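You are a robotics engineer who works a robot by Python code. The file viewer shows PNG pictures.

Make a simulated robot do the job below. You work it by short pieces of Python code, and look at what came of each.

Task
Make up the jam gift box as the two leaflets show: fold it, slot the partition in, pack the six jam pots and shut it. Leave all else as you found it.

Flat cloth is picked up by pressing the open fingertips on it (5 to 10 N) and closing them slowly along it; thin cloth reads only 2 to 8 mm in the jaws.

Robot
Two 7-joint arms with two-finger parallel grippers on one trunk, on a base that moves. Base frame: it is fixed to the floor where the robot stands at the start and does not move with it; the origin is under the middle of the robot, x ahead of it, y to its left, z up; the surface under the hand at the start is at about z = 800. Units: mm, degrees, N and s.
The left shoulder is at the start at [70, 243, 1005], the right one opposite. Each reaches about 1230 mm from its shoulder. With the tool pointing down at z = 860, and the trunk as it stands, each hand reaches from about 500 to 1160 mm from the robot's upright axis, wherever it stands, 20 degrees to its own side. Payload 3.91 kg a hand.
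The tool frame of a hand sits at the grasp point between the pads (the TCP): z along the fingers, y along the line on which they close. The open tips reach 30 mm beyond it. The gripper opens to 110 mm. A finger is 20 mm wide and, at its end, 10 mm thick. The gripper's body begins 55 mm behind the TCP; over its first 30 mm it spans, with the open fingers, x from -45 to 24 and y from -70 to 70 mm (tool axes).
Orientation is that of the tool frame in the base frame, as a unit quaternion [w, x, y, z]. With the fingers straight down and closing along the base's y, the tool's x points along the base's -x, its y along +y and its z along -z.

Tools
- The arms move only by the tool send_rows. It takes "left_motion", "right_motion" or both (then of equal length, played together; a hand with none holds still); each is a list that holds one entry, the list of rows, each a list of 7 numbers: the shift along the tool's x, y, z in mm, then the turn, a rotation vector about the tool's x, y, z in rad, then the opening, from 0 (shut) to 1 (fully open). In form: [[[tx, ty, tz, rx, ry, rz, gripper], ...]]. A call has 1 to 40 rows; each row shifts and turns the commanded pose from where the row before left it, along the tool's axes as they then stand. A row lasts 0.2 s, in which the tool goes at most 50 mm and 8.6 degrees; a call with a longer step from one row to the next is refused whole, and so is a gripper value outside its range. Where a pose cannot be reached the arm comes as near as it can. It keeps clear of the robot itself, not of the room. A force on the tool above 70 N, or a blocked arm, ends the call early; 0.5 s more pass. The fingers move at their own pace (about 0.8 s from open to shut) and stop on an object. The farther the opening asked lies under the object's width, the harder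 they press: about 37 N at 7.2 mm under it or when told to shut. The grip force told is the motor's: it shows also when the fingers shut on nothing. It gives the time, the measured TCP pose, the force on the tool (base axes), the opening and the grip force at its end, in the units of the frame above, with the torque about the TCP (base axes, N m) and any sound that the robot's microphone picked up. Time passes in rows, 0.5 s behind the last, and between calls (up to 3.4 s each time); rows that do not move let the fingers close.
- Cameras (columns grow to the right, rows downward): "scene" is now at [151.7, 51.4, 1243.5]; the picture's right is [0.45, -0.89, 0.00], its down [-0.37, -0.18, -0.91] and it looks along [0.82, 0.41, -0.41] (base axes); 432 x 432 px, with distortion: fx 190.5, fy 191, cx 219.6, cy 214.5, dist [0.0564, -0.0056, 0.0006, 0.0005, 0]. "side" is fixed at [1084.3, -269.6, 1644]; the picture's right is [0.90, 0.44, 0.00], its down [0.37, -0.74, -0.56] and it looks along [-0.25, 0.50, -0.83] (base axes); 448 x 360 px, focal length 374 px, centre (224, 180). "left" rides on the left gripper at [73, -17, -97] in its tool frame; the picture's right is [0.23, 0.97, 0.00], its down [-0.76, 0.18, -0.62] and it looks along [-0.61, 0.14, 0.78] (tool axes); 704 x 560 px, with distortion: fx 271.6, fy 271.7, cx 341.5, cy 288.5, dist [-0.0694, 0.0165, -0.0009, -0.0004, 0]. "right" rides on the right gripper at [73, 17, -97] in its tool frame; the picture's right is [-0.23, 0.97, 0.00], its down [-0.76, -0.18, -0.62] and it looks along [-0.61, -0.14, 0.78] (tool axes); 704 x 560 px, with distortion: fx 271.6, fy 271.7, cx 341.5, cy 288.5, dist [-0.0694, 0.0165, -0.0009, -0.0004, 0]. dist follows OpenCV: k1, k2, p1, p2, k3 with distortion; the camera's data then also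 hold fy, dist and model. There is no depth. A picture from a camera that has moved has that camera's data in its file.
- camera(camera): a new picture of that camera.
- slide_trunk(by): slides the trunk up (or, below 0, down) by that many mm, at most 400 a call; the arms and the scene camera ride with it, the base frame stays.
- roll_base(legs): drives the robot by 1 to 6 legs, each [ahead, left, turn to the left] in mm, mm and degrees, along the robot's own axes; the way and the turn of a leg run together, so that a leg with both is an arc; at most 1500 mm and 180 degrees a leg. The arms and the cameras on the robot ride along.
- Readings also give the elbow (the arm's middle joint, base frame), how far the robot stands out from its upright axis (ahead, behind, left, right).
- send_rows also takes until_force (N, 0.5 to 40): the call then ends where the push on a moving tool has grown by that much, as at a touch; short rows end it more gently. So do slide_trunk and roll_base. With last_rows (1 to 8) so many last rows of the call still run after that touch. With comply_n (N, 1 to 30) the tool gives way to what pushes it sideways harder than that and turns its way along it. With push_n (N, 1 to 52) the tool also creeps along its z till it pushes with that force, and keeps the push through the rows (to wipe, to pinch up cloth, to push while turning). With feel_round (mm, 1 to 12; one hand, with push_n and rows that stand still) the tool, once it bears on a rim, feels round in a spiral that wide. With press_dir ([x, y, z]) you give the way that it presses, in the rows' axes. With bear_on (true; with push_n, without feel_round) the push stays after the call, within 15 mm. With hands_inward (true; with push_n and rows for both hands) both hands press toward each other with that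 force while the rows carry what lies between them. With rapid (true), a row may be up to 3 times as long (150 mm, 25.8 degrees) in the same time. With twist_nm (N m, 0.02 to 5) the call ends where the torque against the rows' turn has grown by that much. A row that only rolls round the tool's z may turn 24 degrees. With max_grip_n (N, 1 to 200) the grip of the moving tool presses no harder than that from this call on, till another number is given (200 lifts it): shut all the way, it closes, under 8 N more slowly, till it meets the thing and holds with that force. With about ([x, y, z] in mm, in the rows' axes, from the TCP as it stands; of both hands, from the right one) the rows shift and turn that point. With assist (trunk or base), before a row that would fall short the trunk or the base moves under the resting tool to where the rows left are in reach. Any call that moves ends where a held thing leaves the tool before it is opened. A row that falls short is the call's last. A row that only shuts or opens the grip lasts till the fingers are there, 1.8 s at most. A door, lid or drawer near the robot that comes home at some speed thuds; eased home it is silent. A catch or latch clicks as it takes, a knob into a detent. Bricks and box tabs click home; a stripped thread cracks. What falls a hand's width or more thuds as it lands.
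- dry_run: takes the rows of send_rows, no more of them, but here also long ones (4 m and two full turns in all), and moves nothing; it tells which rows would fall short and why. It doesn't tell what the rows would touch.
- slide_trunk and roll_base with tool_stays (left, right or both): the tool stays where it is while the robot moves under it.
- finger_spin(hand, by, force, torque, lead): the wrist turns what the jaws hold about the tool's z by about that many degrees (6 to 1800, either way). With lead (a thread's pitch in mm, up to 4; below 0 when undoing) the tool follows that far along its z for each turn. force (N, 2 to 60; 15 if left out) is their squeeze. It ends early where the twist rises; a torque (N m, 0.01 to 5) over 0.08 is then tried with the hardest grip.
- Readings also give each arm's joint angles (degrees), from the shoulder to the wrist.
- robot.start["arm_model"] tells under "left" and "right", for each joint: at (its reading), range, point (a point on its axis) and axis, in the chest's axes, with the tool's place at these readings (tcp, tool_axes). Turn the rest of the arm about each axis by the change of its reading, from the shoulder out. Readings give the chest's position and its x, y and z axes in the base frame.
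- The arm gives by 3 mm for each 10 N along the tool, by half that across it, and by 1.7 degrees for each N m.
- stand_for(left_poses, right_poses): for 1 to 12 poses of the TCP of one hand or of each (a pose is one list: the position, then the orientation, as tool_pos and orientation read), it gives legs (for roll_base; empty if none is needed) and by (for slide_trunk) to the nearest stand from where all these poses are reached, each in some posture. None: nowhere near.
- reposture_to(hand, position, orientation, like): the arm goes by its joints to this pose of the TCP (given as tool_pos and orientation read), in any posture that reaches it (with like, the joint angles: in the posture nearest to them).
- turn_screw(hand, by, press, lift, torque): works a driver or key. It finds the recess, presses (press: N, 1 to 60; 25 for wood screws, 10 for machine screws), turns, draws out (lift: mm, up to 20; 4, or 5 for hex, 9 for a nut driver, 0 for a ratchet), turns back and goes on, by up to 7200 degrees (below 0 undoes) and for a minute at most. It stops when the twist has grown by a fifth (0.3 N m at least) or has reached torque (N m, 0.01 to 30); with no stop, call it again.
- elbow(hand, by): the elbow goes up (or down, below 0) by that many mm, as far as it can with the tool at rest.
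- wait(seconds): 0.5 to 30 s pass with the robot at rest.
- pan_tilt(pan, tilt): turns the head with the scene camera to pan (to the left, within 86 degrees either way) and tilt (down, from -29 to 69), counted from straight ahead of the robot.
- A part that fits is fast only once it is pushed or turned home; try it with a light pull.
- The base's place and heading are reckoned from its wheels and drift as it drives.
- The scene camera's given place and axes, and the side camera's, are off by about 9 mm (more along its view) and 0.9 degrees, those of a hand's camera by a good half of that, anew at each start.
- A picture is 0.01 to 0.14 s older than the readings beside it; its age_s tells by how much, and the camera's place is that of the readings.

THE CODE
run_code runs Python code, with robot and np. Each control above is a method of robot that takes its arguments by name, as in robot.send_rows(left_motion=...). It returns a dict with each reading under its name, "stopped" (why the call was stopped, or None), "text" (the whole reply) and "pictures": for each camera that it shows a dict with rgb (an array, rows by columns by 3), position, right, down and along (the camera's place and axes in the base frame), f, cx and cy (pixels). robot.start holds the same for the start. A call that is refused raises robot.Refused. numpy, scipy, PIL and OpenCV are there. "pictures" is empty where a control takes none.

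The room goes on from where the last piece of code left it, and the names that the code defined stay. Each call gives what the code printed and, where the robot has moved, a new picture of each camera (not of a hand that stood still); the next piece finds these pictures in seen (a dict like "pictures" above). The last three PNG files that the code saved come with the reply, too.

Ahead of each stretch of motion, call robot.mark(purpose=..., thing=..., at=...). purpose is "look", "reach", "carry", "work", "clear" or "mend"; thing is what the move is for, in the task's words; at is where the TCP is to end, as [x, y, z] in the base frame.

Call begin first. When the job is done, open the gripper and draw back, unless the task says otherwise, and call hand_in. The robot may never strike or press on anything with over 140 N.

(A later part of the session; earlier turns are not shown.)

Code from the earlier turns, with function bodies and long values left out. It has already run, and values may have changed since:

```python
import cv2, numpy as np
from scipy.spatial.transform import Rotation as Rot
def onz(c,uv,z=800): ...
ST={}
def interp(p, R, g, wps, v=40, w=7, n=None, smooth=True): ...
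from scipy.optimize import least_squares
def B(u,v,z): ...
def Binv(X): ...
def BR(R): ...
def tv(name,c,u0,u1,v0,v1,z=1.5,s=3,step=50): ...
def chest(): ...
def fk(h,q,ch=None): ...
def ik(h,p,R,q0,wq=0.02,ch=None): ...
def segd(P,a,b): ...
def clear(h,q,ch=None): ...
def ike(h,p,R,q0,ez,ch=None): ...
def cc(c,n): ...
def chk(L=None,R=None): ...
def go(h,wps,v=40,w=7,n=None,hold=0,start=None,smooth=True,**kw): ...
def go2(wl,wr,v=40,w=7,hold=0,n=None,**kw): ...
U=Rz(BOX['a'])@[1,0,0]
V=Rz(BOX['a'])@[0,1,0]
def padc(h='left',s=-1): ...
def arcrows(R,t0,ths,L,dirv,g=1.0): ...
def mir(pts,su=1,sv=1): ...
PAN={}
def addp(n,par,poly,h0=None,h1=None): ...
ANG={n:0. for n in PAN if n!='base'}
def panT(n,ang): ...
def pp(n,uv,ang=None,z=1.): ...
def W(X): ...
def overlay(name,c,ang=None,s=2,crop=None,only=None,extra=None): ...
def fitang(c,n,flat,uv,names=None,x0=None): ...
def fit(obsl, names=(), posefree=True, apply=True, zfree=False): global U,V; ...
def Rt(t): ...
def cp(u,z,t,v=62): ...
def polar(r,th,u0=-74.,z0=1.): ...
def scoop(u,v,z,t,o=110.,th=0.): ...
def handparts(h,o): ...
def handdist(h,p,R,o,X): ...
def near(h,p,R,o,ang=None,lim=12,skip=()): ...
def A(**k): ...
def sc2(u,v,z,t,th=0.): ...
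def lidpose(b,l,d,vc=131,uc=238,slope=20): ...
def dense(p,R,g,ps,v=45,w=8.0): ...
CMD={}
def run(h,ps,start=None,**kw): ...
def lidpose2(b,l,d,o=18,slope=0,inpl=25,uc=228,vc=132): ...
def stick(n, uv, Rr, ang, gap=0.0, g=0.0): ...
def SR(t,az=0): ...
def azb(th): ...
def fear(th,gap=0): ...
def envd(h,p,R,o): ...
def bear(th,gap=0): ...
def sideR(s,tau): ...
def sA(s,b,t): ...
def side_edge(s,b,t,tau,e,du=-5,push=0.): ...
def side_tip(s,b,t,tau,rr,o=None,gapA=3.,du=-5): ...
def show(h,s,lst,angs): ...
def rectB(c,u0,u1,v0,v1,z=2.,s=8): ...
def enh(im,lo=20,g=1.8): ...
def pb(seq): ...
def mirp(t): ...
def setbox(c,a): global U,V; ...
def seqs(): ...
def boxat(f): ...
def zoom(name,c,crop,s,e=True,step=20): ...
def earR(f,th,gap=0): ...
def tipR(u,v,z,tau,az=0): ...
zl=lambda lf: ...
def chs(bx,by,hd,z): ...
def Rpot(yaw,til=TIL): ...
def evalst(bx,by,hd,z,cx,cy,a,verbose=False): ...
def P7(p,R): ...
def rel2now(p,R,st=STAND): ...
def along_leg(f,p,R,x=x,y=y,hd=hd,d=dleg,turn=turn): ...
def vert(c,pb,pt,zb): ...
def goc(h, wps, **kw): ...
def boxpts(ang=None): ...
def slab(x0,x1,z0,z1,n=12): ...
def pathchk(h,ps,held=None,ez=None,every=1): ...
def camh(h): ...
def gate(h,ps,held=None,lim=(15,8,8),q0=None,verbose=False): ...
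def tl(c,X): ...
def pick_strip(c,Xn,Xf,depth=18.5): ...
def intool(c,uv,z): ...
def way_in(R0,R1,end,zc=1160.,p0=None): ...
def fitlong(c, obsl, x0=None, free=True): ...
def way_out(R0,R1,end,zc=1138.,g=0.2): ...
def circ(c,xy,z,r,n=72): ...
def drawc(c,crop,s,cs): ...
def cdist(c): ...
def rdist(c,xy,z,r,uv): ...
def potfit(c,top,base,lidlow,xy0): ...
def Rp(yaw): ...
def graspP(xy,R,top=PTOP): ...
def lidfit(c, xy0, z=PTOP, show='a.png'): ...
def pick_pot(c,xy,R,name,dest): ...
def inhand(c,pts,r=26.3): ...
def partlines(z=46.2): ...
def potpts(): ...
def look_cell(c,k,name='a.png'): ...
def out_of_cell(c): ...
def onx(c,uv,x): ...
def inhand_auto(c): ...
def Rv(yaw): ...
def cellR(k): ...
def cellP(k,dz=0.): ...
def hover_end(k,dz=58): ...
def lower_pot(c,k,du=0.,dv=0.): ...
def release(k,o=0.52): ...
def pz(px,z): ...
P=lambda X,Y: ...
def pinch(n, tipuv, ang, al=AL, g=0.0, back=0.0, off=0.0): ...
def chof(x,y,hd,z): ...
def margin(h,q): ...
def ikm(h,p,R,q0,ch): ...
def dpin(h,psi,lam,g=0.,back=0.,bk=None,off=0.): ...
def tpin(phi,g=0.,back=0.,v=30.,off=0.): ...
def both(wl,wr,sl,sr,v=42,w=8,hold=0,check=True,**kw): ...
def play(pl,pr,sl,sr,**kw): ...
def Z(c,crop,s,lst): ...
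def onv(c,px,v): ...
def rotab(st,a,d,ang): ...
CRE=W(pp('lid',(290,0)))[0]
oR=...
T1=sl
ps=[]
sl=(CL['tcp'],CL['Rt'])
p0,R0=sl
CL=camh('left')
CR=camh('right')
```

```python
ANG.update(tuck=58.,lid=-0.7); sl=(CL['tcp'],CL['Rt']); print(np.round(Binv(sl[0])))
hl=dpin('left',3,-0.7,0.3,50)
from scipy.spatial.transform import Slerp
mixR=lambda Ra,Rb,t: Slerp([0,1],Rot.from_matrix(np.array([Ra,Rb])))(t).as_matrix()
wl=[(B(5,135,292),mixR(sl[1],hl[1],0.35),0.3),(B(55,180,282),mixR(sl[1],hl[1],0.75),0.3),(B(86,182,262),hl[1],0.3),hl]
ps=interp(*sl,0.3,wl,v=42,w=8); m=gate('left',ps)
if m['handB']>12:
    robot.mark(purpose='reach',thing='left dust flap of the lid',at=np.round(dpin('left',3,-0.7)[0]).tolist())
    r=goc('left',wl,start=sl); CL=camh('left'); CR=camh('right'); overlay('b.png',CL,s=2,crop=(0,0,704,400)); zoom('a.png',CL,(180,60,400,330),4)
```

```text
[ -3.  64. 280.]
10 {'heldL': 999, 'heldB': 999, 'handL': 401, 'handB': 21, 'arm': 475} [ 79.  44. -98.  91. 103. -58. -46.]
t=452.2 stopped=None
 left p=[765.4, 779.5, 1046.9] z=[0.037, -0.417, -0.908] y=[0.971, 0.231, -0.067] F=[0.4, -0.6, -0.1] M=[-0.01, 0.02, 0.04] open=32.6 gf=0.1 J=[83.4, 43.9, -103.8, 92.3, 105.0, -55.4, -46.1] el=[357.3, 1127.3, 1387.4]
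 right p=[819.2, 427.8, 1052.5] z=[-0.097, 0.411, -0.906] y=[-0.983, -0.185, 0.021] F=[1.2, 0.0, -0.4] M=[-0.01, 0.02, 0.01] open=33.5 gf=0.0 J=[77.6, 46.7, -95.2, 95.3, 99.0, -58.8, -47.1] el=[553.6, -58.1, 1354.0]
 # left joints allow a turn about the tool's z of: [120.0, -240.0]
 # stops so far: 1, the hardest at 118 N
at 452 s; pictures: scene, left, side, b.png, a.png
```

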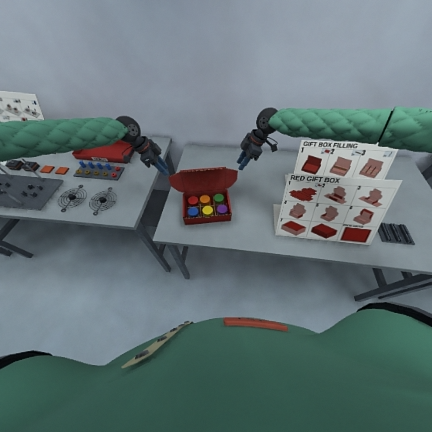

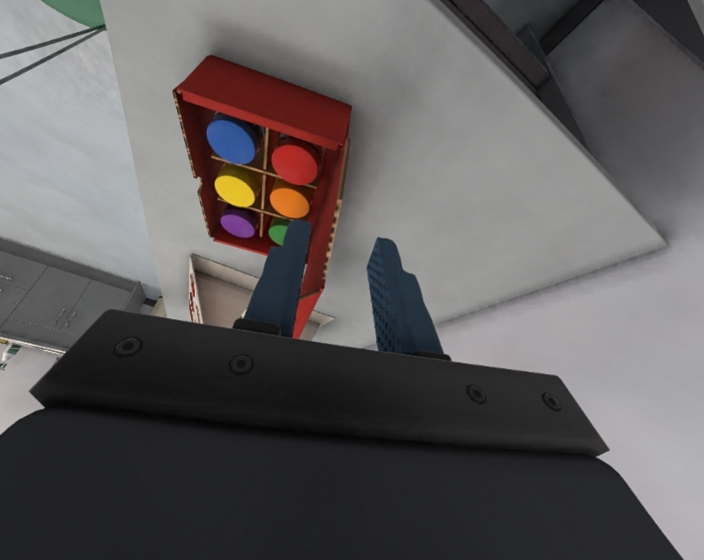

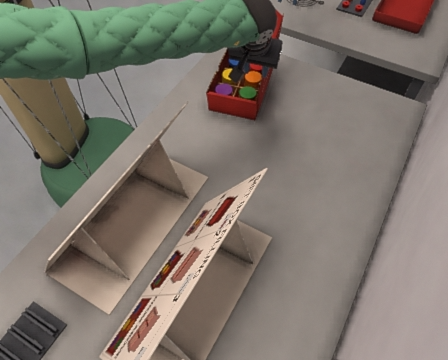

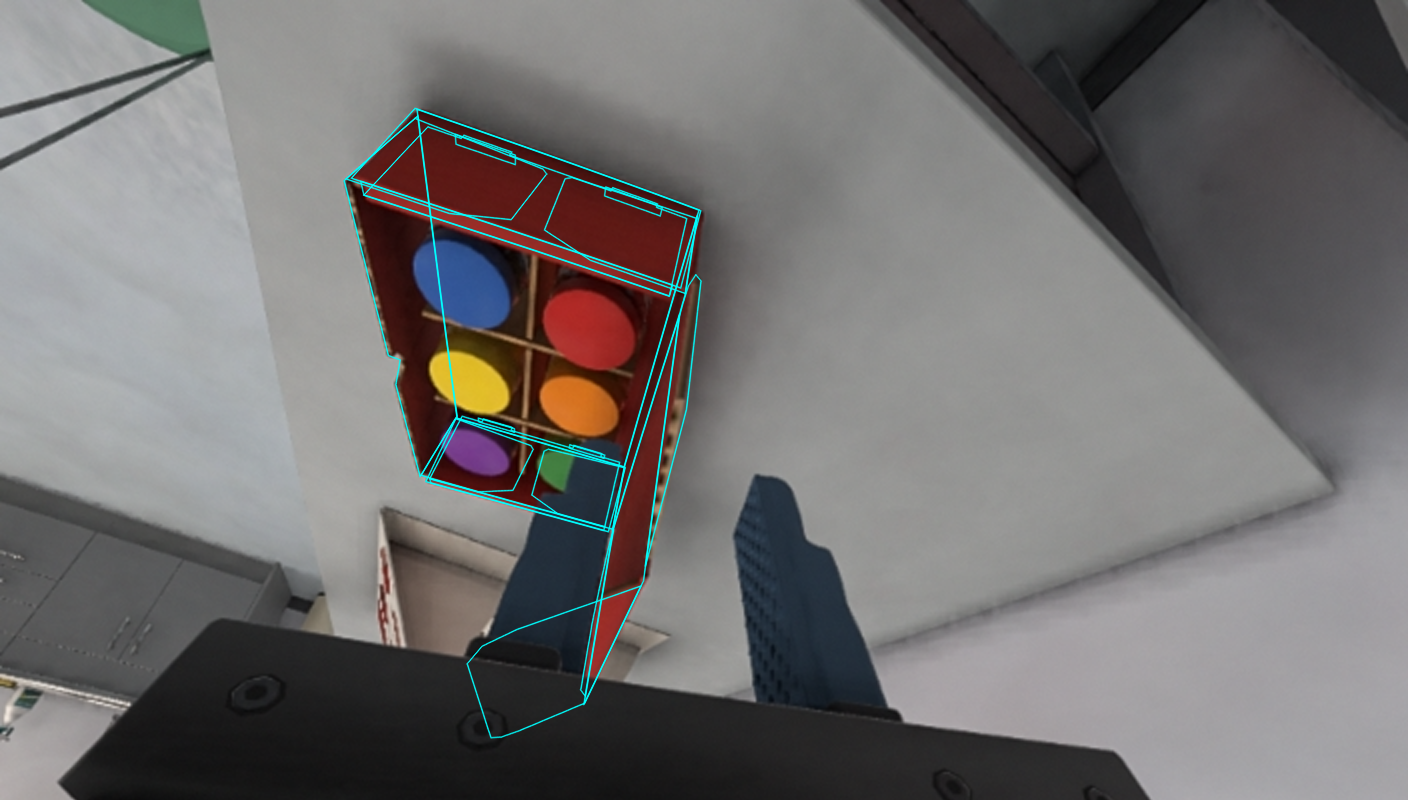

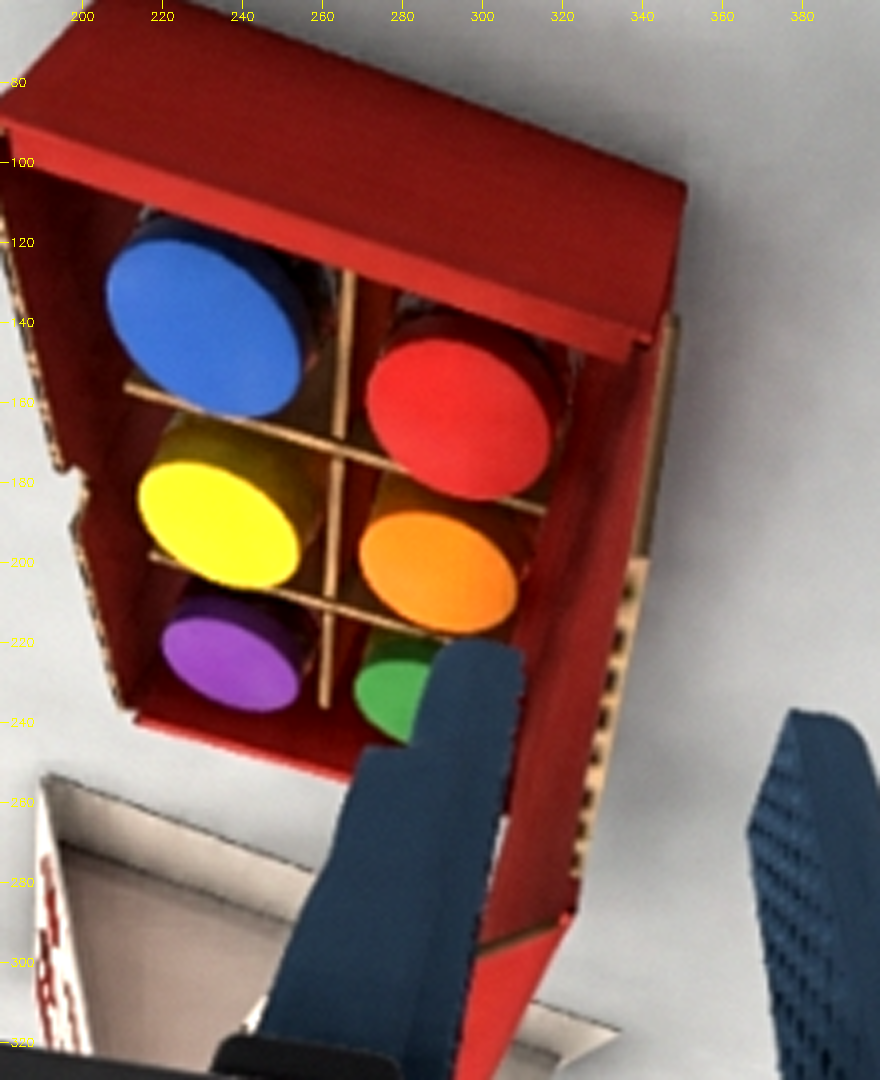

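```python
for n,s in(('dustL',1),('dustR',-1)):
    PAN[n]['poly'][5]=[261,165*s]; PAN[n]['poly'][6]=[281,104*s]
oL=Z(CL,(180,60),4,[('front',(-142,12),(60,470)),('front',(-142,-12),(76,530)),('front',(-142,-113),(120,707)),('outL',(75,116),(685,187)),('outL',(75,185),(655,340)),('topL',(71,191),(628,360)),('topL',(-71,191),(8,160)),('topR',(-71,-191),(140,713)),('dustL',(261,165),(639,558)),('dustL',(207,165),(673,318)),('dustL',(281,104),(577,877)),('lid',(288,104),(572,912))])
fit(oL,['lid','dustL'],apply=False); fit(oL,['lid','dustL'],apply=False,zfree=True); fit(oL,['dustL'],posefree=False,apply=True)
sl=(CL['tcp'],CL['Rt']); sr=(CR['tcp'],CR['Rt']); aL,aR,lam=ANG['dustL'],ANG['dustR'],ANG['lid']
prof=((0.3,42),(0.26,26),(0.2,10),(0.14,2),(0.1,0),(0.,0),(0.,0))
pl=[dpin('left',aL,lam,g,b) for g,b in prof]; pr=[dpin('right',aR,lam,g,b) for g,b in prof]
print(np.round(Binv(sl[0])),np.round(Binv(pl[0][0])),np.round(Binv(sr[0])),np.round(Binv(pr[0][0])))
robot.mark(purpose='reach',thing='both dust flaps of the lid',at=np.round(pr[-1][0]).tolist())
r=play(pl,pr,sl,sr,max_grip_n=200); CL=camh('left'); CR=camh('right'); overlay('a.png',CR,s=2,crop=(0,0,704,400)); overlay('b.png',CL,s=2,crop=(0,0,704,400))
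print(np.round(Binv(CL['tcp'])-Binv(pl[-1][0]),1),np.round(Binv(CR['tcp'])-Binv(pr[-1][0]),1))
```

```text
shift [ 1.26  0.37 -0.35 -0.  ] {'lid': -0.2, 'dustL': 6.2} res [0.2 0.4 1.4 0.9 1.5 1.2 3.1 0.9 0.3 1.2 0.7 0.5]
shift [ 1.21  0.06 -0.38 -0.35] {'lid': -0.3, 'dustL': 6.2} res [0.3 0.5 1.3 0.8 1.6 1.2 3.2 0.8 0.3 1.3 0.5 0.3]
shift [ 0. -0. -0.  0.] {'dustL': 4.8} res [0.9 1.2 1.5 1.8 3.6 3.1 2.5 1.  1.1 0.7 1.1 1. ]
[ 88. 175. 246.] [ 84. 173. 236.] [  74. -180.  253.] [  89. -173.  235.]
t=453.8 stopped=None
 left p=[764.4, 760.0, 996.8] z=[0.051, -0.418, -0.907] y=[0.961, 0.267, -0.07] F=[0.7, 2.9, -0.4] M=[-0.04, 0.0, 0.16] open=2.3 gf=37.4 J=[80.8, 41.7, -105.6, 90.9, 102.9, -51.0, -43.4] el=[367.6, 1117.4, 1367.2]
 right p=[826.7, 455.0, 996.4] z=[-0.138, 0.408, -0.902] y=[-0.981, -0.18, 0.069] F=[-0.4, -2.2, -0.1] M=[0.05, -0.01, 0.08] open=1.9 gf=37.1 J=[74.1, 41.9, -95.6, 89.0, 99.9, -58.0, -48.7] el=[571.8, -19.5, 1324.1]
 # left_mean force: [2.08, 1.98, -0.32]
 # right_mean force: [-1.75, -1.16, -0.04]
 # left joints allow a turn about the tool's z of: [120.0, -240.0]
 # right joints allow a turn about the tool's z of: [240.0, -120.0]
 # stops so far: 1, the hardest at 118 N
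[ 0.7  2.2 -2.6] [ 1.5  2.1 -2.8]
at 454 s; pictures: scene, right, left, side, a.png, b.png
```

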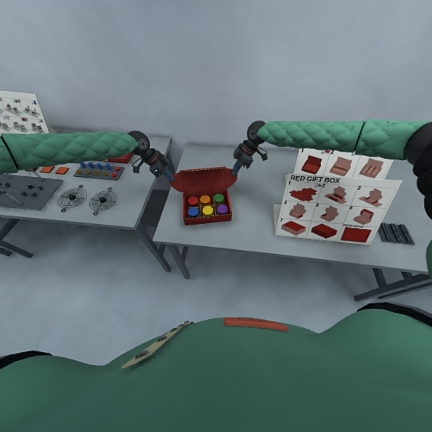

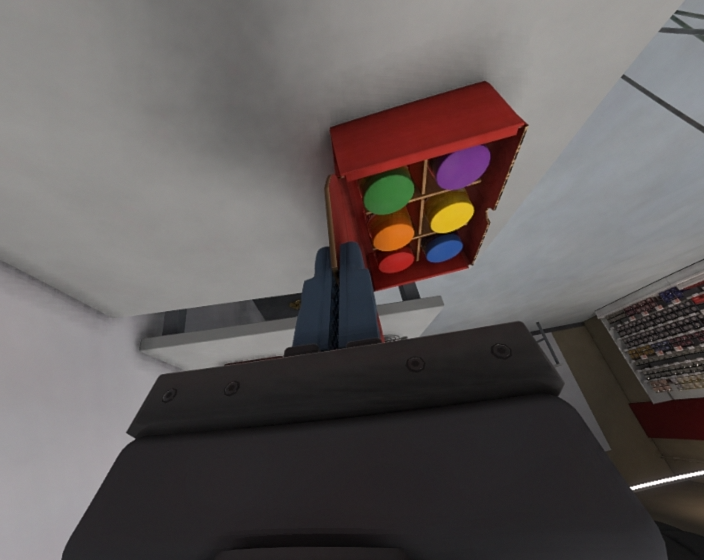

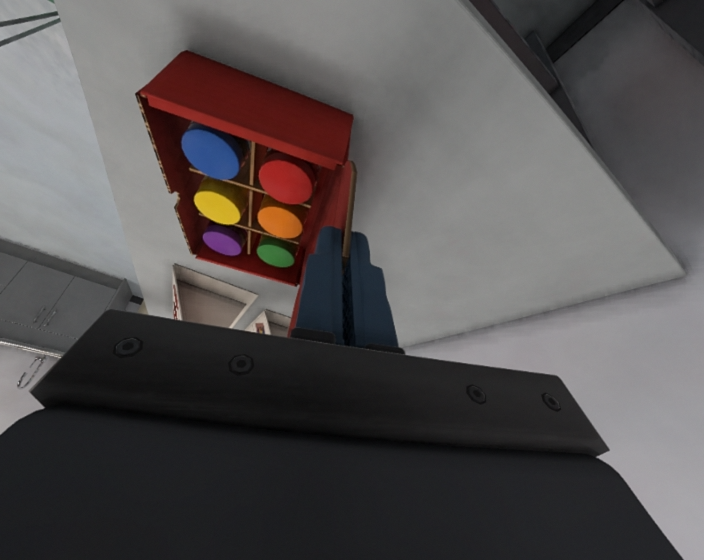

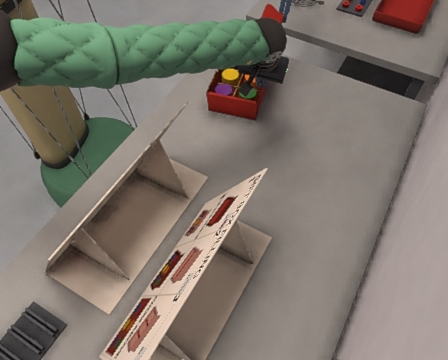

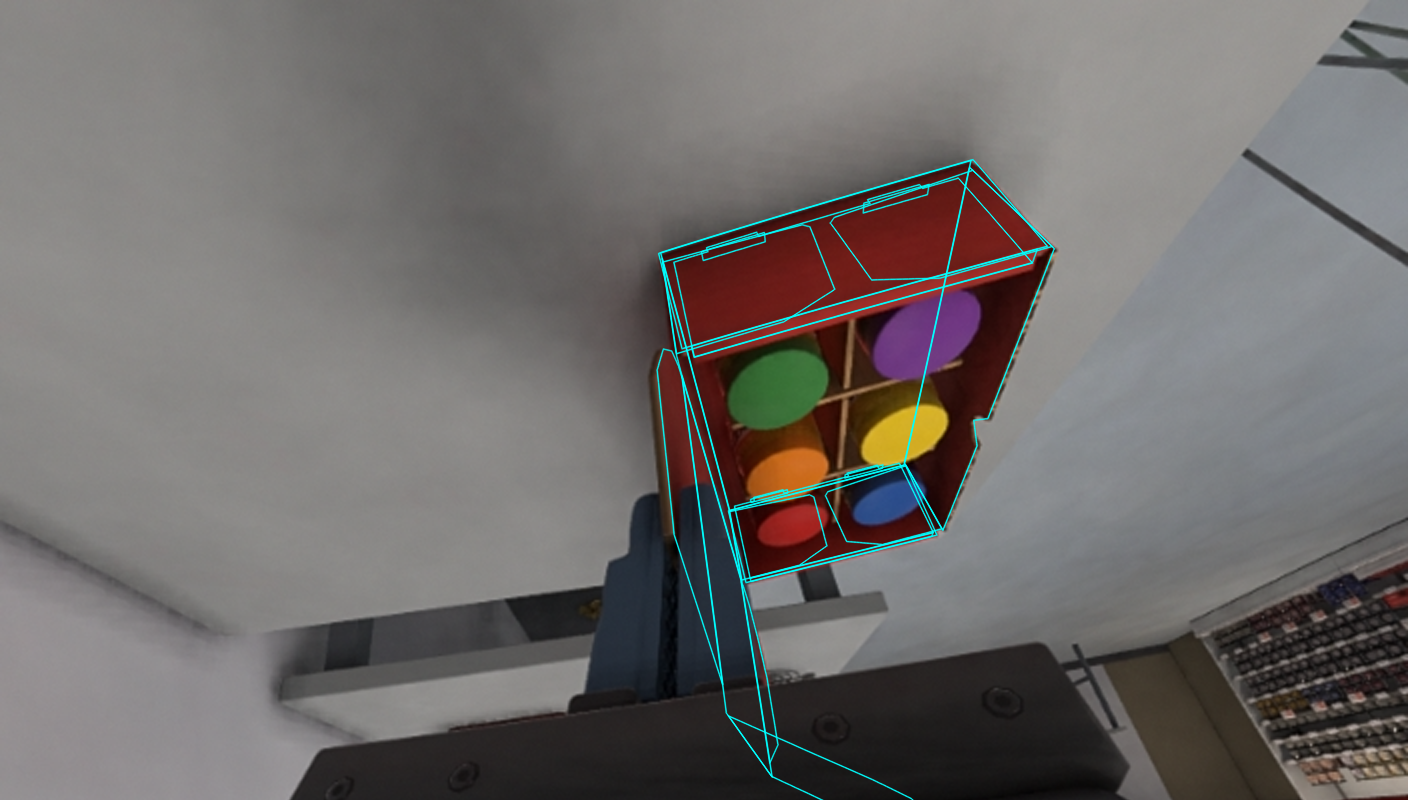

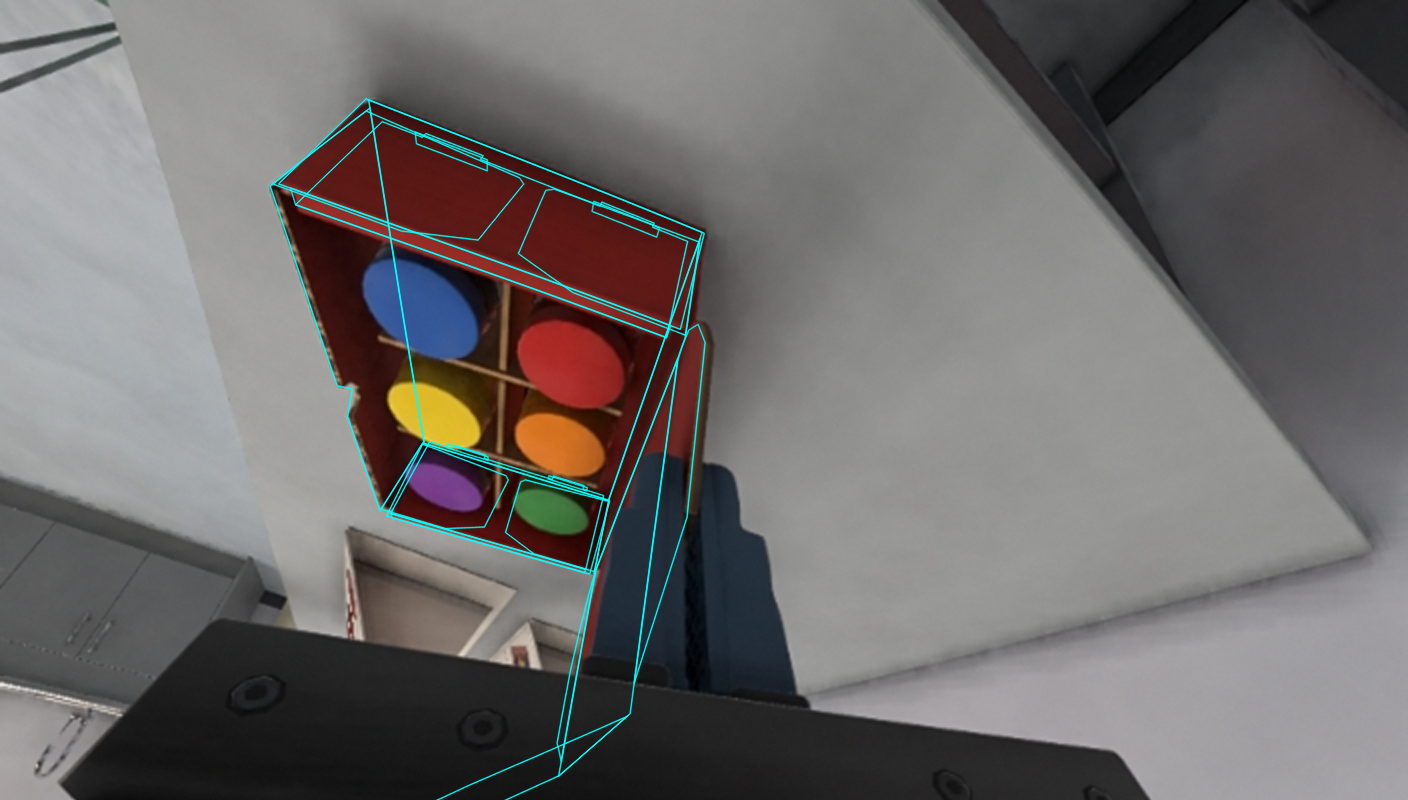

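```python
DN={'left':'dustL','right':'dustR'}
def flapT(h,psi,lam,bk=None):
    a=A(dustL=psi,dustR=psi,lid=lam,**({} if bk is None else {'back':bk})); R,t=panT(DN[h],a); return W(t),BR(R)
GRP={}
for h,c in(('left',CL),('right',CR)):
    def f(x):
        t,R=flapT(h,x[0],x[1]); n=R[:,2]; return [np.degrees(np.cross(n,c['Rt'][:,1])[2]), (c['tcp']-t)@n-1]
    s=least_squares(f,[0,0]); t,R=flapT(h,*s.x); GRP[h]=(R.T@(c['tcp']-t),R.T@c['Rt']); print(h,s.x,np.round(GRP[h][0],1),np.round(GRP[h][1],3).T.tolist())
def hp(h,psi,lam,g=0.,back=0.,dz=0.):
    t,R=flapT(h,psi,lam); Rt=R@GRP[h][1]; return (t+R@GRP[h][0]-Rt[:,2]*back+[0,0,dz],Rt,g)
for h in('left','right'):
    q=ST[h+'_joint angles']
    for psi,lam in((30,0),(60,3),(80,8),(92,15),(92,28),(92,42),(90,58)):
        p,R,g=hp(h,psi,lam); q,e=ik(h,p,R,q); a=A(dustL=psi,dustR=psi,lid=lam)
        print(h,psi,lam,np.round(Binv(p)),np.round(q),near(h,p,R,2,a,lim=12,skip=('dustL','dustR')),envd(h,p,R,2),clear(h,q))
```

```text
left [ 5.14 -1.34] [268.1 157.9   1. ] [[-0.423, 0.906, -0.005], [0.011, 0.0, -1.0], [-0.906, -0.423, -0.01]]
right [ 0.18 -1.37] [ 268.  -153.6    1. ] [[-0.426, -0.905, -0.005], [-0.011, 0.0, 1.0], [-0.905, 0.426, -0.01]]
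left 30 0 [ 58. 151. 196.] [  80.   44. -106.   99.   82.  -45.   -4.] [] (('tip+', 206), ('body', 450)) {'upper': 869, 'fore': 529, 'hand': 451}
left 60 3 [ 32. 131. 195.] [ 73.  44. -99. 107.  53. -55.  45.] [('tuck', 'body', 11.6)] (('tip+', 221), ('body', 411)) {'upper': 866, 'fore': 477, 'hand': 417}
left 80 8 [ 15. 113. 190.] [ 68.  42. -96. 111.  38. -66.  71.] [('tuck', 'body', 6.0)] (('tip+', 234), ('body', 391)) {'upper': 856, 'fore': 433, 'hand': 388}
left 92 15 [  0. 102. 182.] [ 64.  40. -94. 113.  25. -74.  87.] [('tuck', 'fin-', 11.8), ('tuck', 'body', 2.5)] (('tip+', 242), ('body', 370)) {'upper': 847, 'fore': 406, 'hand': 369}
left 92 28 [-22. 102. 161.] [ 59.  41. -97. 115.   5. -75.  95.] [('tuck', 'fin-', 11.8), ('tuck', 'body', 2.5)] (('body', 226), ('body', 365)) {'upper': 848, 'fore': 404, 'hand': 364}
left 92 42 [-41. 102. 134.] [  54.   40. -100.  114.  -16.  -77.  103.] [('tuck', 'fin-', 11.8), ('tuck', 'body', 2.5)] (('body', 206), ('body', 360)) {'upper': 845, 'fore': 399, 'hand': 359}
left 90 58 [-54. 104.  99.] [  51.   38. -104.  108.  -38.  -81.  111.] [('tuck', 'body', 3.6)] (('body', 186), ('body', 356)) {'upper': 835, 'fore': 389, 'hand': 355}
right 30 0 [  60. -147.  196.] [ 72.  45. -95.  99.  78. -52.  -4.] [] (('tip+', 452), ('cam', 78)) {'upper': 226, 'fore': 84, 'hand': 100}
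right 60 3 [  36. -129.  195.] [ 66.  44. -89. 107.  52. -60.  40.] [('tuck', 'body', 9.7)] (('body', 441), ('housing', 129)) {'upper': 202, 'fore': 96, 'hand': 125}
right 80 8 [  19. -113.  190.] [ 61.  42. -86. 110.  36. -70.  66.] [('tuck', 'body', 4.1)] (('body', 422), ('body', 155)) {'upper': 180, 'fore': 107, 'hand': 156}
right 92 15 [   5. -102.  182.] [ 57.  40. -85. 113.  23. -77.  81.] [('tuck', 'fin+', 8.1), ('tuck', 'body', 0.6)] (('body', 403), ('body', 171)) {'upper': 169, 'fore': 116, 'hand': 170}
right 92 28 [ -18. -102.  163.] [ 52.  41. -88. 115.   4. -76.  89.] [('tuck', 'fin+', 8.1), ('tuck', 'body', 0.6)] (('body', 396), ('body', 166)) {'upper': 175, 'fore': 132, 'hand': 165}
right 92 42 [ -38. -102.  137.] [ 47.  41. -91. 114. -18. -76.  97.] [('tuck', 'fin+', 8.1), ('tuck', 'body', 0.6)] (('body', 388), ('body', 161)) {'upper': 181, 'fore': 138, 'hand': 159}
right 90 58 [ -51. -104.  102.] [ 44.  39. -96. 108. -41. -78. 106.] [('tuck', 'fin+', 9.2), ('tuck', 'body', 1.7)] (('body', 384), ('body', 152)) {'upper': 184, 'fore': 129, 'hand': 151}
at 454 s; pictures: none, as the robot has not moved
```

```python
sl=(CL['tcp'],CL['Rt']); sr=(CR['tcp'],CR['Rt'])
fr=[0.02,0.07,0.135,0.205,0.28,0.355,0.43,0.505,0.58,0.655,0.73,0.80,0.865,0.92,0.96,0.985,1,1,1]
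la=[-1.3,-1.3,-1.3,-1.3,-1.2,-1,-0.7,-0.3,0.3,1,2,3.5,5.5,8.5,12.5,17,21,23.5,24]
pl=[hp('left',5.14+(91.5-5.14)*f,l,dz=-0.4*f) for f,l in zip(fr,la)]; pr=[hp('right',0.18+(91.5-0.18)*f,l,dz=-0.4*f) for f,l in zip(fr,la)]
pl+=[pl[-1]]; pr+=[pr[-1]]
robot.mark(purpose='work',thing='fold both dust flaps in and tip the lid forward',at=np.round(pr[-1][0]).tolist())
r=play(pl,pr,sl,sr); CL=camh('left'); CR=camh('right'); a=A(dustL=91.5,dustR=91.5,lid=24)
ON=['front','back','lid','tuck','dustL','dustR','topL','topR']
overlay('a.png',CR,a,s=2,crop=(0,0,704,400),only=ON); overlay('b.png',CL,a,s=2,crop=(0,0,704,400),only=ON)
print(np.round(Binv(CL['tcp'])-Binv(pl[-1][0]),1),np.round(Binv(CR['tcp'])-Binv(pr[-1][0]),1))
```

```text
t=458.1 stopped=None
 left p=[675.5, 689.4, 971.9] z=[0.704, 0.143, -0.696] y=[-0.202, 0.979, -0.003] F=[-2.7, 0.4, 2.2] M=[0.02, -0.4, -0.03] open=2.3 gf=37.8 J=[71.7, 39.3, -108.3, 116.0, 13.7, -73.0, 101.1] el=[367.0, 1093.0, 1291.5]
 right p=[718.6, 486.9, 971.5] z=[0.711, 0.111, -0.694] y=[-0.153, 0.988, 0.002] F=[0.8, -1.9, 3.4] M=[0.16, 0.36, 0.1] open=2.3 gf=36.9 J=[63.8, 41.0, -98.5, 115.6, 12.1, -74.5, 94.4] el=[548.8, -17.5, 1241.8]
 # left joints allow a turn about the tool's z of: [300.0, -160.0]
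 # right joints allow a turn about the tool's z of: [160.0, -300.0]
 # stops so far: 1, the hardest at 118 N
[-1.2  0.6  3.7] [-1.6 -1.5  1.9]
at 458 s; pictures: scene, right, left, side, a.png, b.png
```

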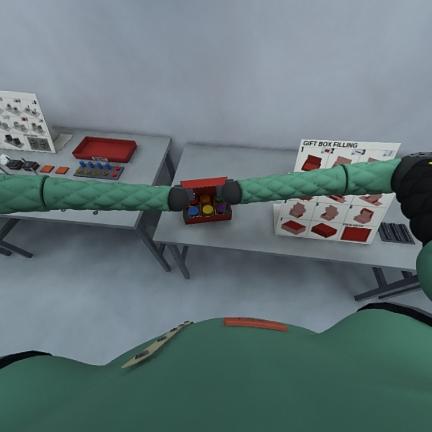

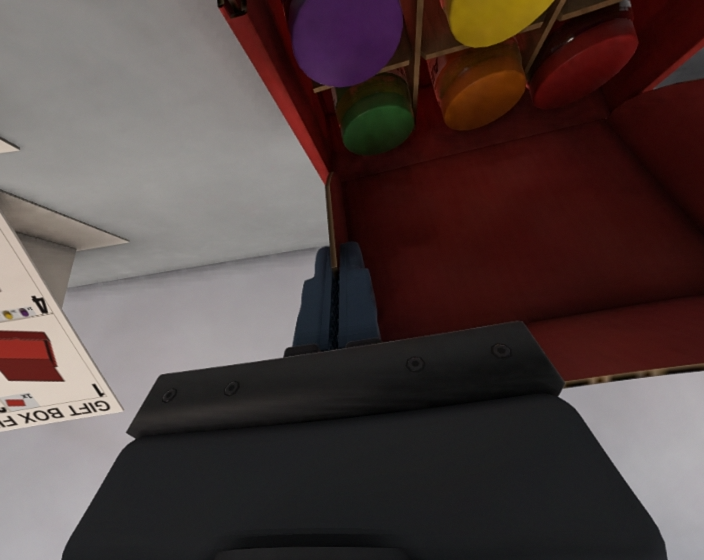

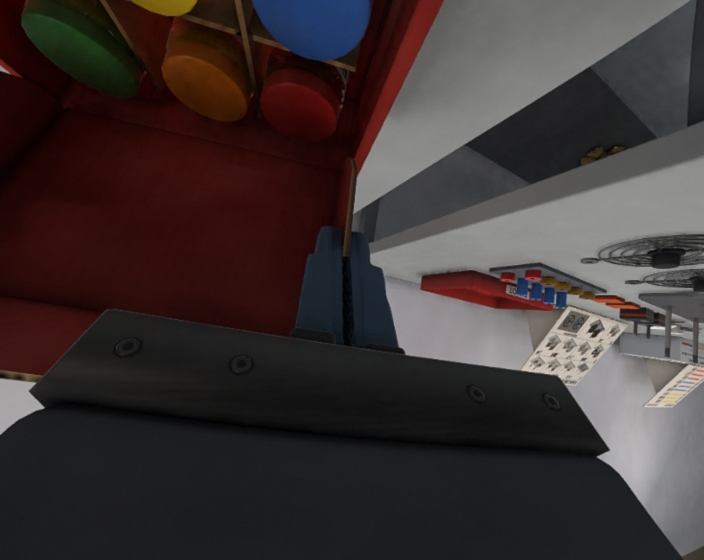

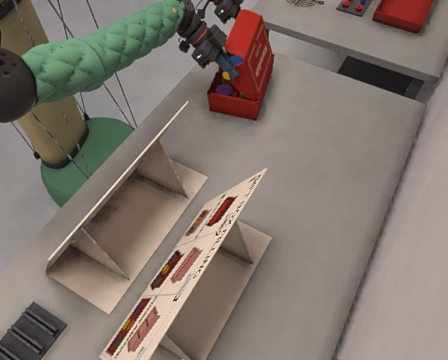

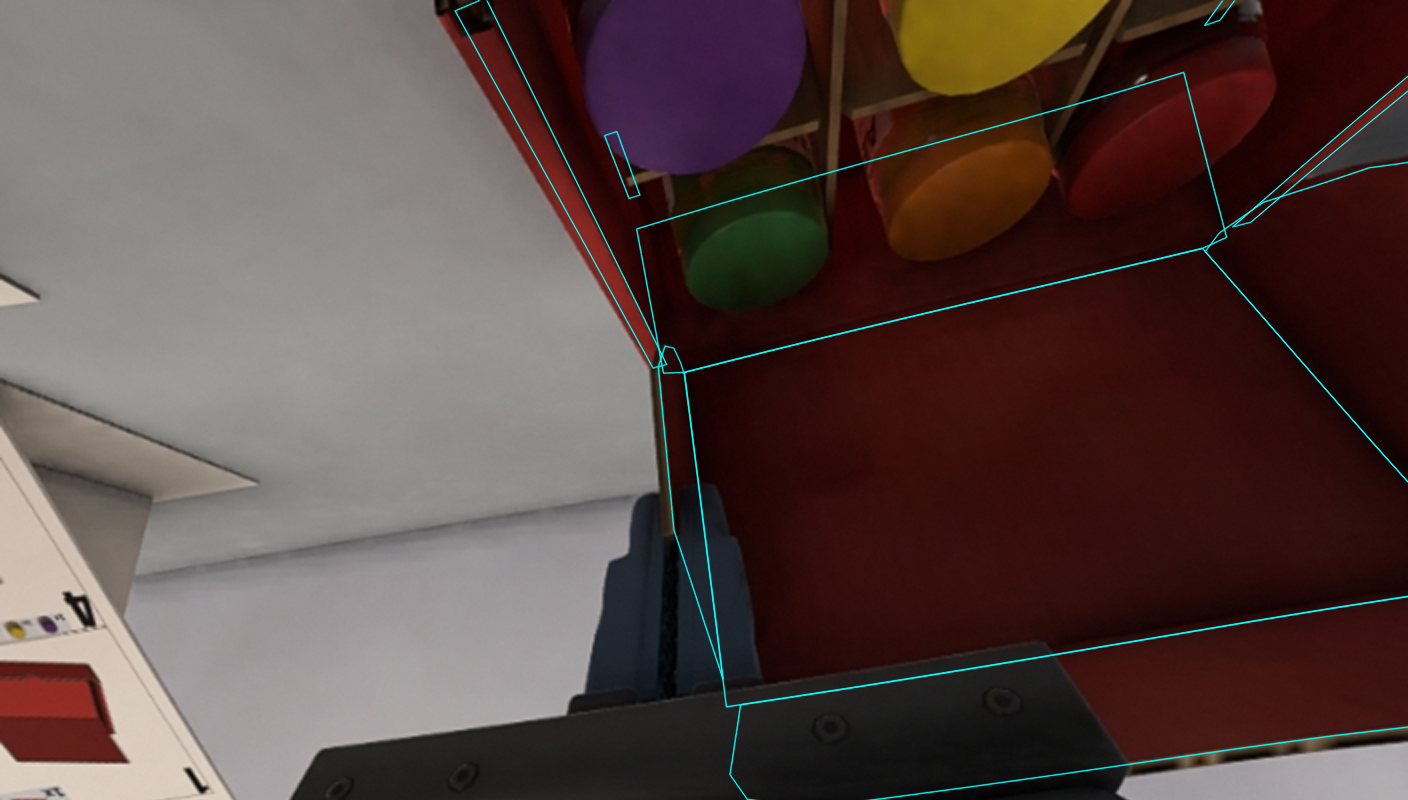

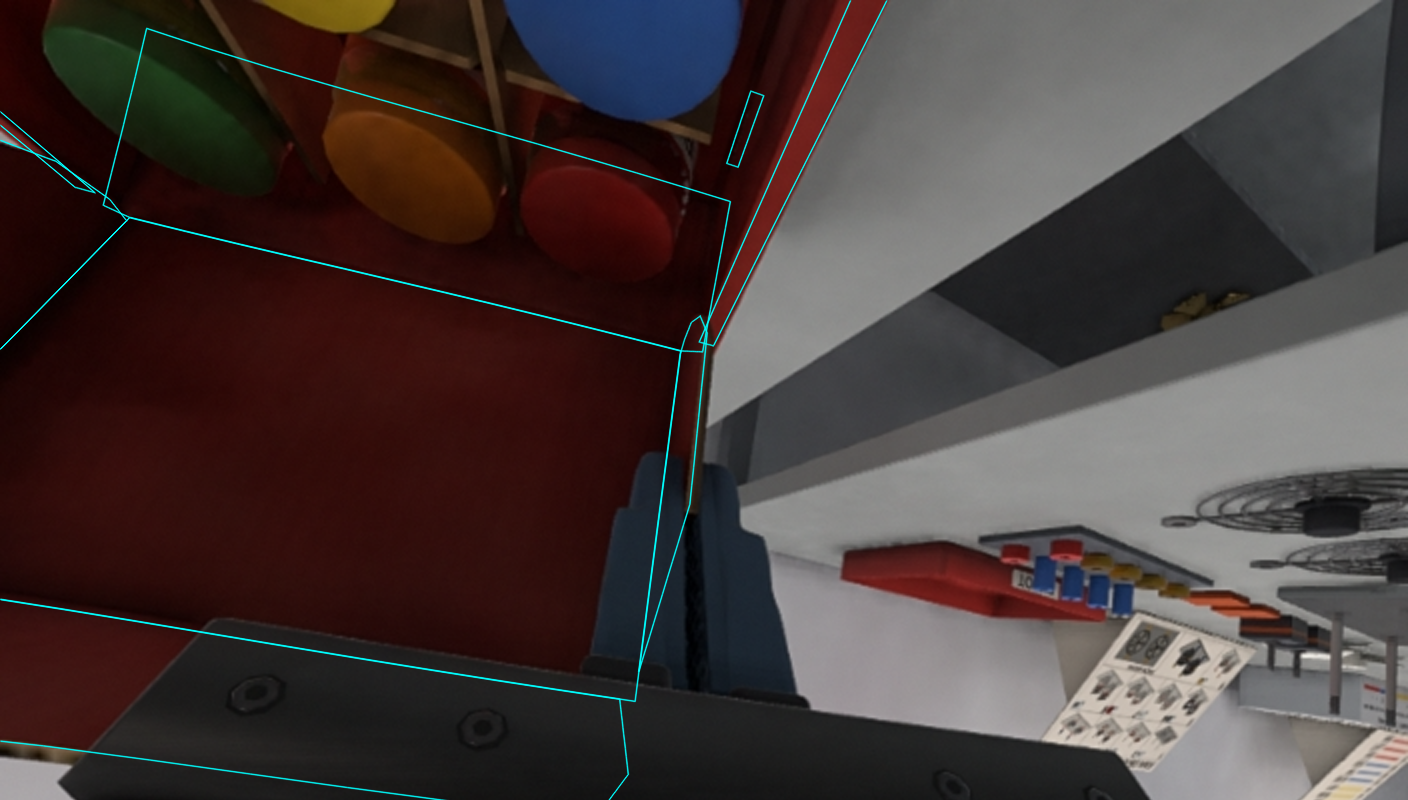

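```python
def brightz(name,c,crop,s,gam=0.55):
    c2=dict(c); c2['rgb']=(255*(c['rgb']/255.)**gam).astype(np.uint8); return zoom(name,c2,crop,s,e=False)
brightz('a.png',CR,(200,0,420,280),4); brightz('b.png',CL,(260,0,480,280),4)
for c,pts in((CR,[(258.5,40),(300,115),(242,40),(300,142)]),(CL,[(405,40),(373,115),(422,40),(381,123)])):
    print([np.round(Binv(onz(c,p,871.5))[0],1).tolist() for p in pts])
for h,c in(('left',CL),('right',CR)):
    t,R=GRP[h]; Rf=c['Rt']@R.T; tf=c['tcp']-Rf@t; s=1 if h=='left' else -1
    print(h,[np.round(Binv(tf+Rf@[u,v*s,1]),1).tolist() for u,v in((147,104),(281,104),(180,149),(207,165),(261,165))])
```

```text
[[-56.8, -111.5, 70.5], [-11.9, -109.9, 70.5], [-59.0, -117.4, 70.5], [9.8, -117.6, 70.5]]
[[-40.2, 109.1, 70.5], [5.4, 109.5, 70.5], [-42.6, 115.6, 70.5], [9.6, 115.8, 70.5]]
left [[76.6, 103.4, 77.5], [28.6, 104.5, 202.6], [22.8, 102.7, 92.2], [-1.8, 102.5, 111.7], [-21.2, 103.0, 162.1]]
right [[76.1, -105.1, 75.5], [28.2, -105.7, 200.7], [22.3, -104.0, 90.3], [-2.3, -103.6, 109.8], [-21.6, -103.9, 160.2]]
at 458 s; pictures: a.png, b.png
```

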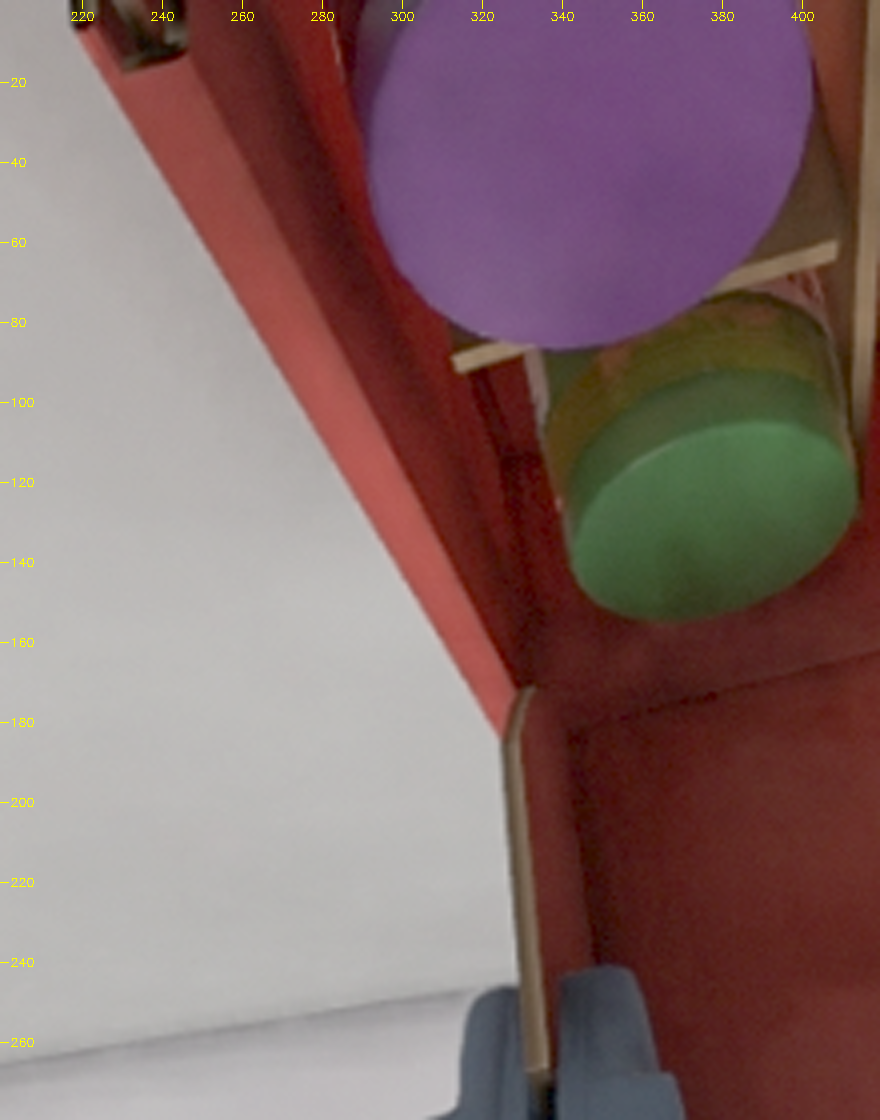

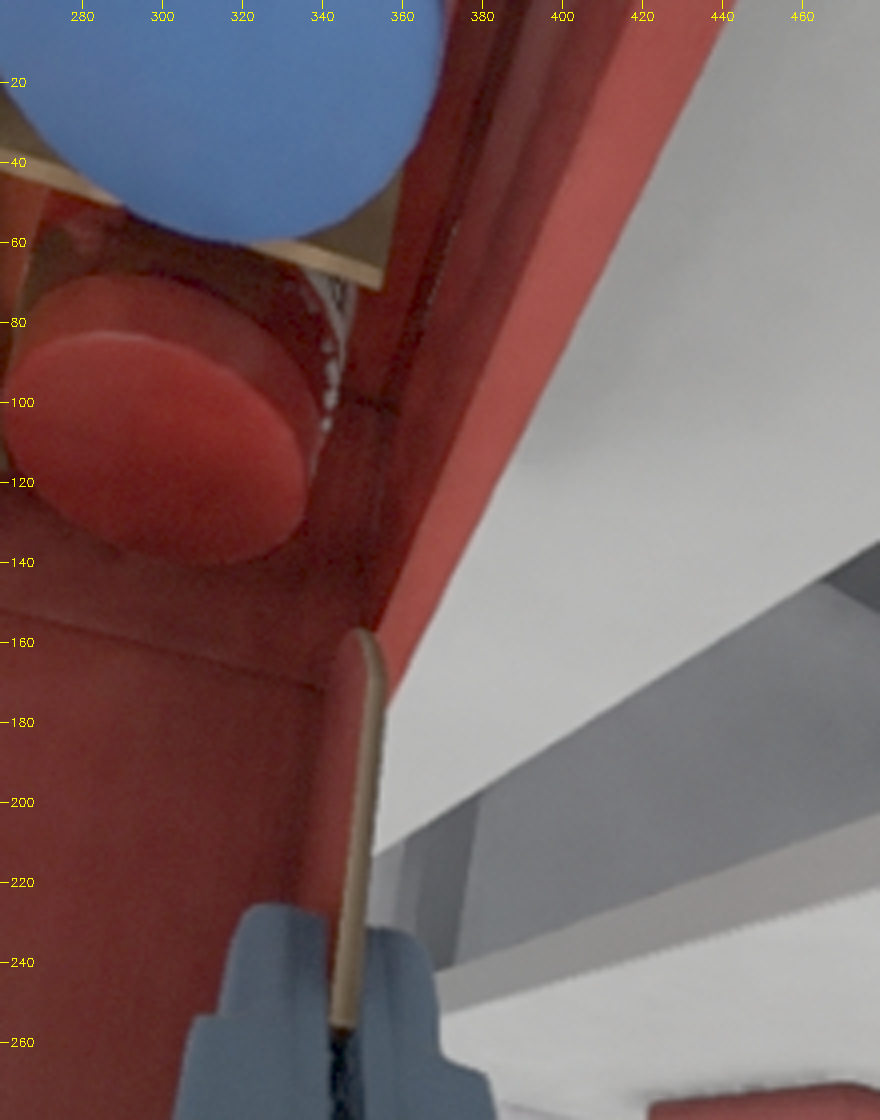

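```python
def lowest(h,p,R,o):
    z=1e9
    for k,b in handparts(h,o).items():
        if b is None: zz=(p+R@[0,0,-190])[2]-64
        else: zz=min((p+R@[x,y,w])[2] for x in(b[0][0],b[1][0]) for y in(b[0][1],b[1][1]) for w in(b[0][2],b[1][2]))
        if zz<z: z,kk=zz,k
    return kk,round(z-801,1)
la=[25,27.5,31,35,39,43,47,50.5,53.5,55.5,56.7,57,57]
psi=[91.5]*7+[91.2,90.8,90.4,90,90,90]
pl=[hp('left',s,l,dz=-0.4) for s,l in zip(psi,la)]; pr=[hp('right',s,l,dz=-0.4) for s,l in zip(psi,la)]
print(lowest('left',*pl[-1][:2],2),lowest('right',*pr[-1][:2],2))
robot.mark(purpose='work',thing='lower the lid with its dust flaps inside the walls',at=np.round(pr[-1][0]).tolist())
r=play(pl,pr,CMD['left'],CMD['right']); CL=camh('left'); CR=camh('right'); a=A(dustL=90,dustR=90,lid=57)
overlay('a.png',CR,a,s=2,crop=(0,0,704,400),only=ON); overlay('b.png',CL,a,s=2,crop=(0,0,704,400),only=ON)
print(np.round(Binv(CL['tcp'])-Binv(pl[-1][0]),1),np.round(Binv(CR['tcp'])-Binv(pr[-1][0]),1))
```

```text
('cam', np.float64(18.5)) ('cam', np.float64(21.7))
t=460.9 stopped=None
 left p=[638.6, 684.0, 904.7] z=[0.965, 0.185, -0.186] y=[-0.188, 0.982, 0.005] F=[-1.1, 0.6, 2.9] M=[0.1, -0.4, -0.01] open=2.3 gf=37.2 J=[60.3, 35.8, -115.9, 109.7, -32.8, -85.9, 117.3] el=[343.4, 1065.2, 1197.9]
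 right p=[680.7, 478.7, 906.3] z=[0.969, 0.173, -0.175] y=[-0.175, 0.985, 0.004] F=[0.7, -2.1, 3.6] M=[0.31, -0.28, 0.24] open=2.5 gf=36.6 J=[52.9, 38.4, -106.1, 109.5, -36.7, -82.1, 112.3] el=[507.2, -5.4, 1163.4]
 # left joints allow a turn about the tool's z of: [310.0, -140.0]
 # right joints allow a turn about the tool's z of: [140.0, -310.0]
 # stops so far: 1, the hardest at 118 N
[-2.3 -0.6  1.9] [-2.2  0.2  1.2]
at 461 s; pictures: scene, right, left, side, a.png, b.png
```

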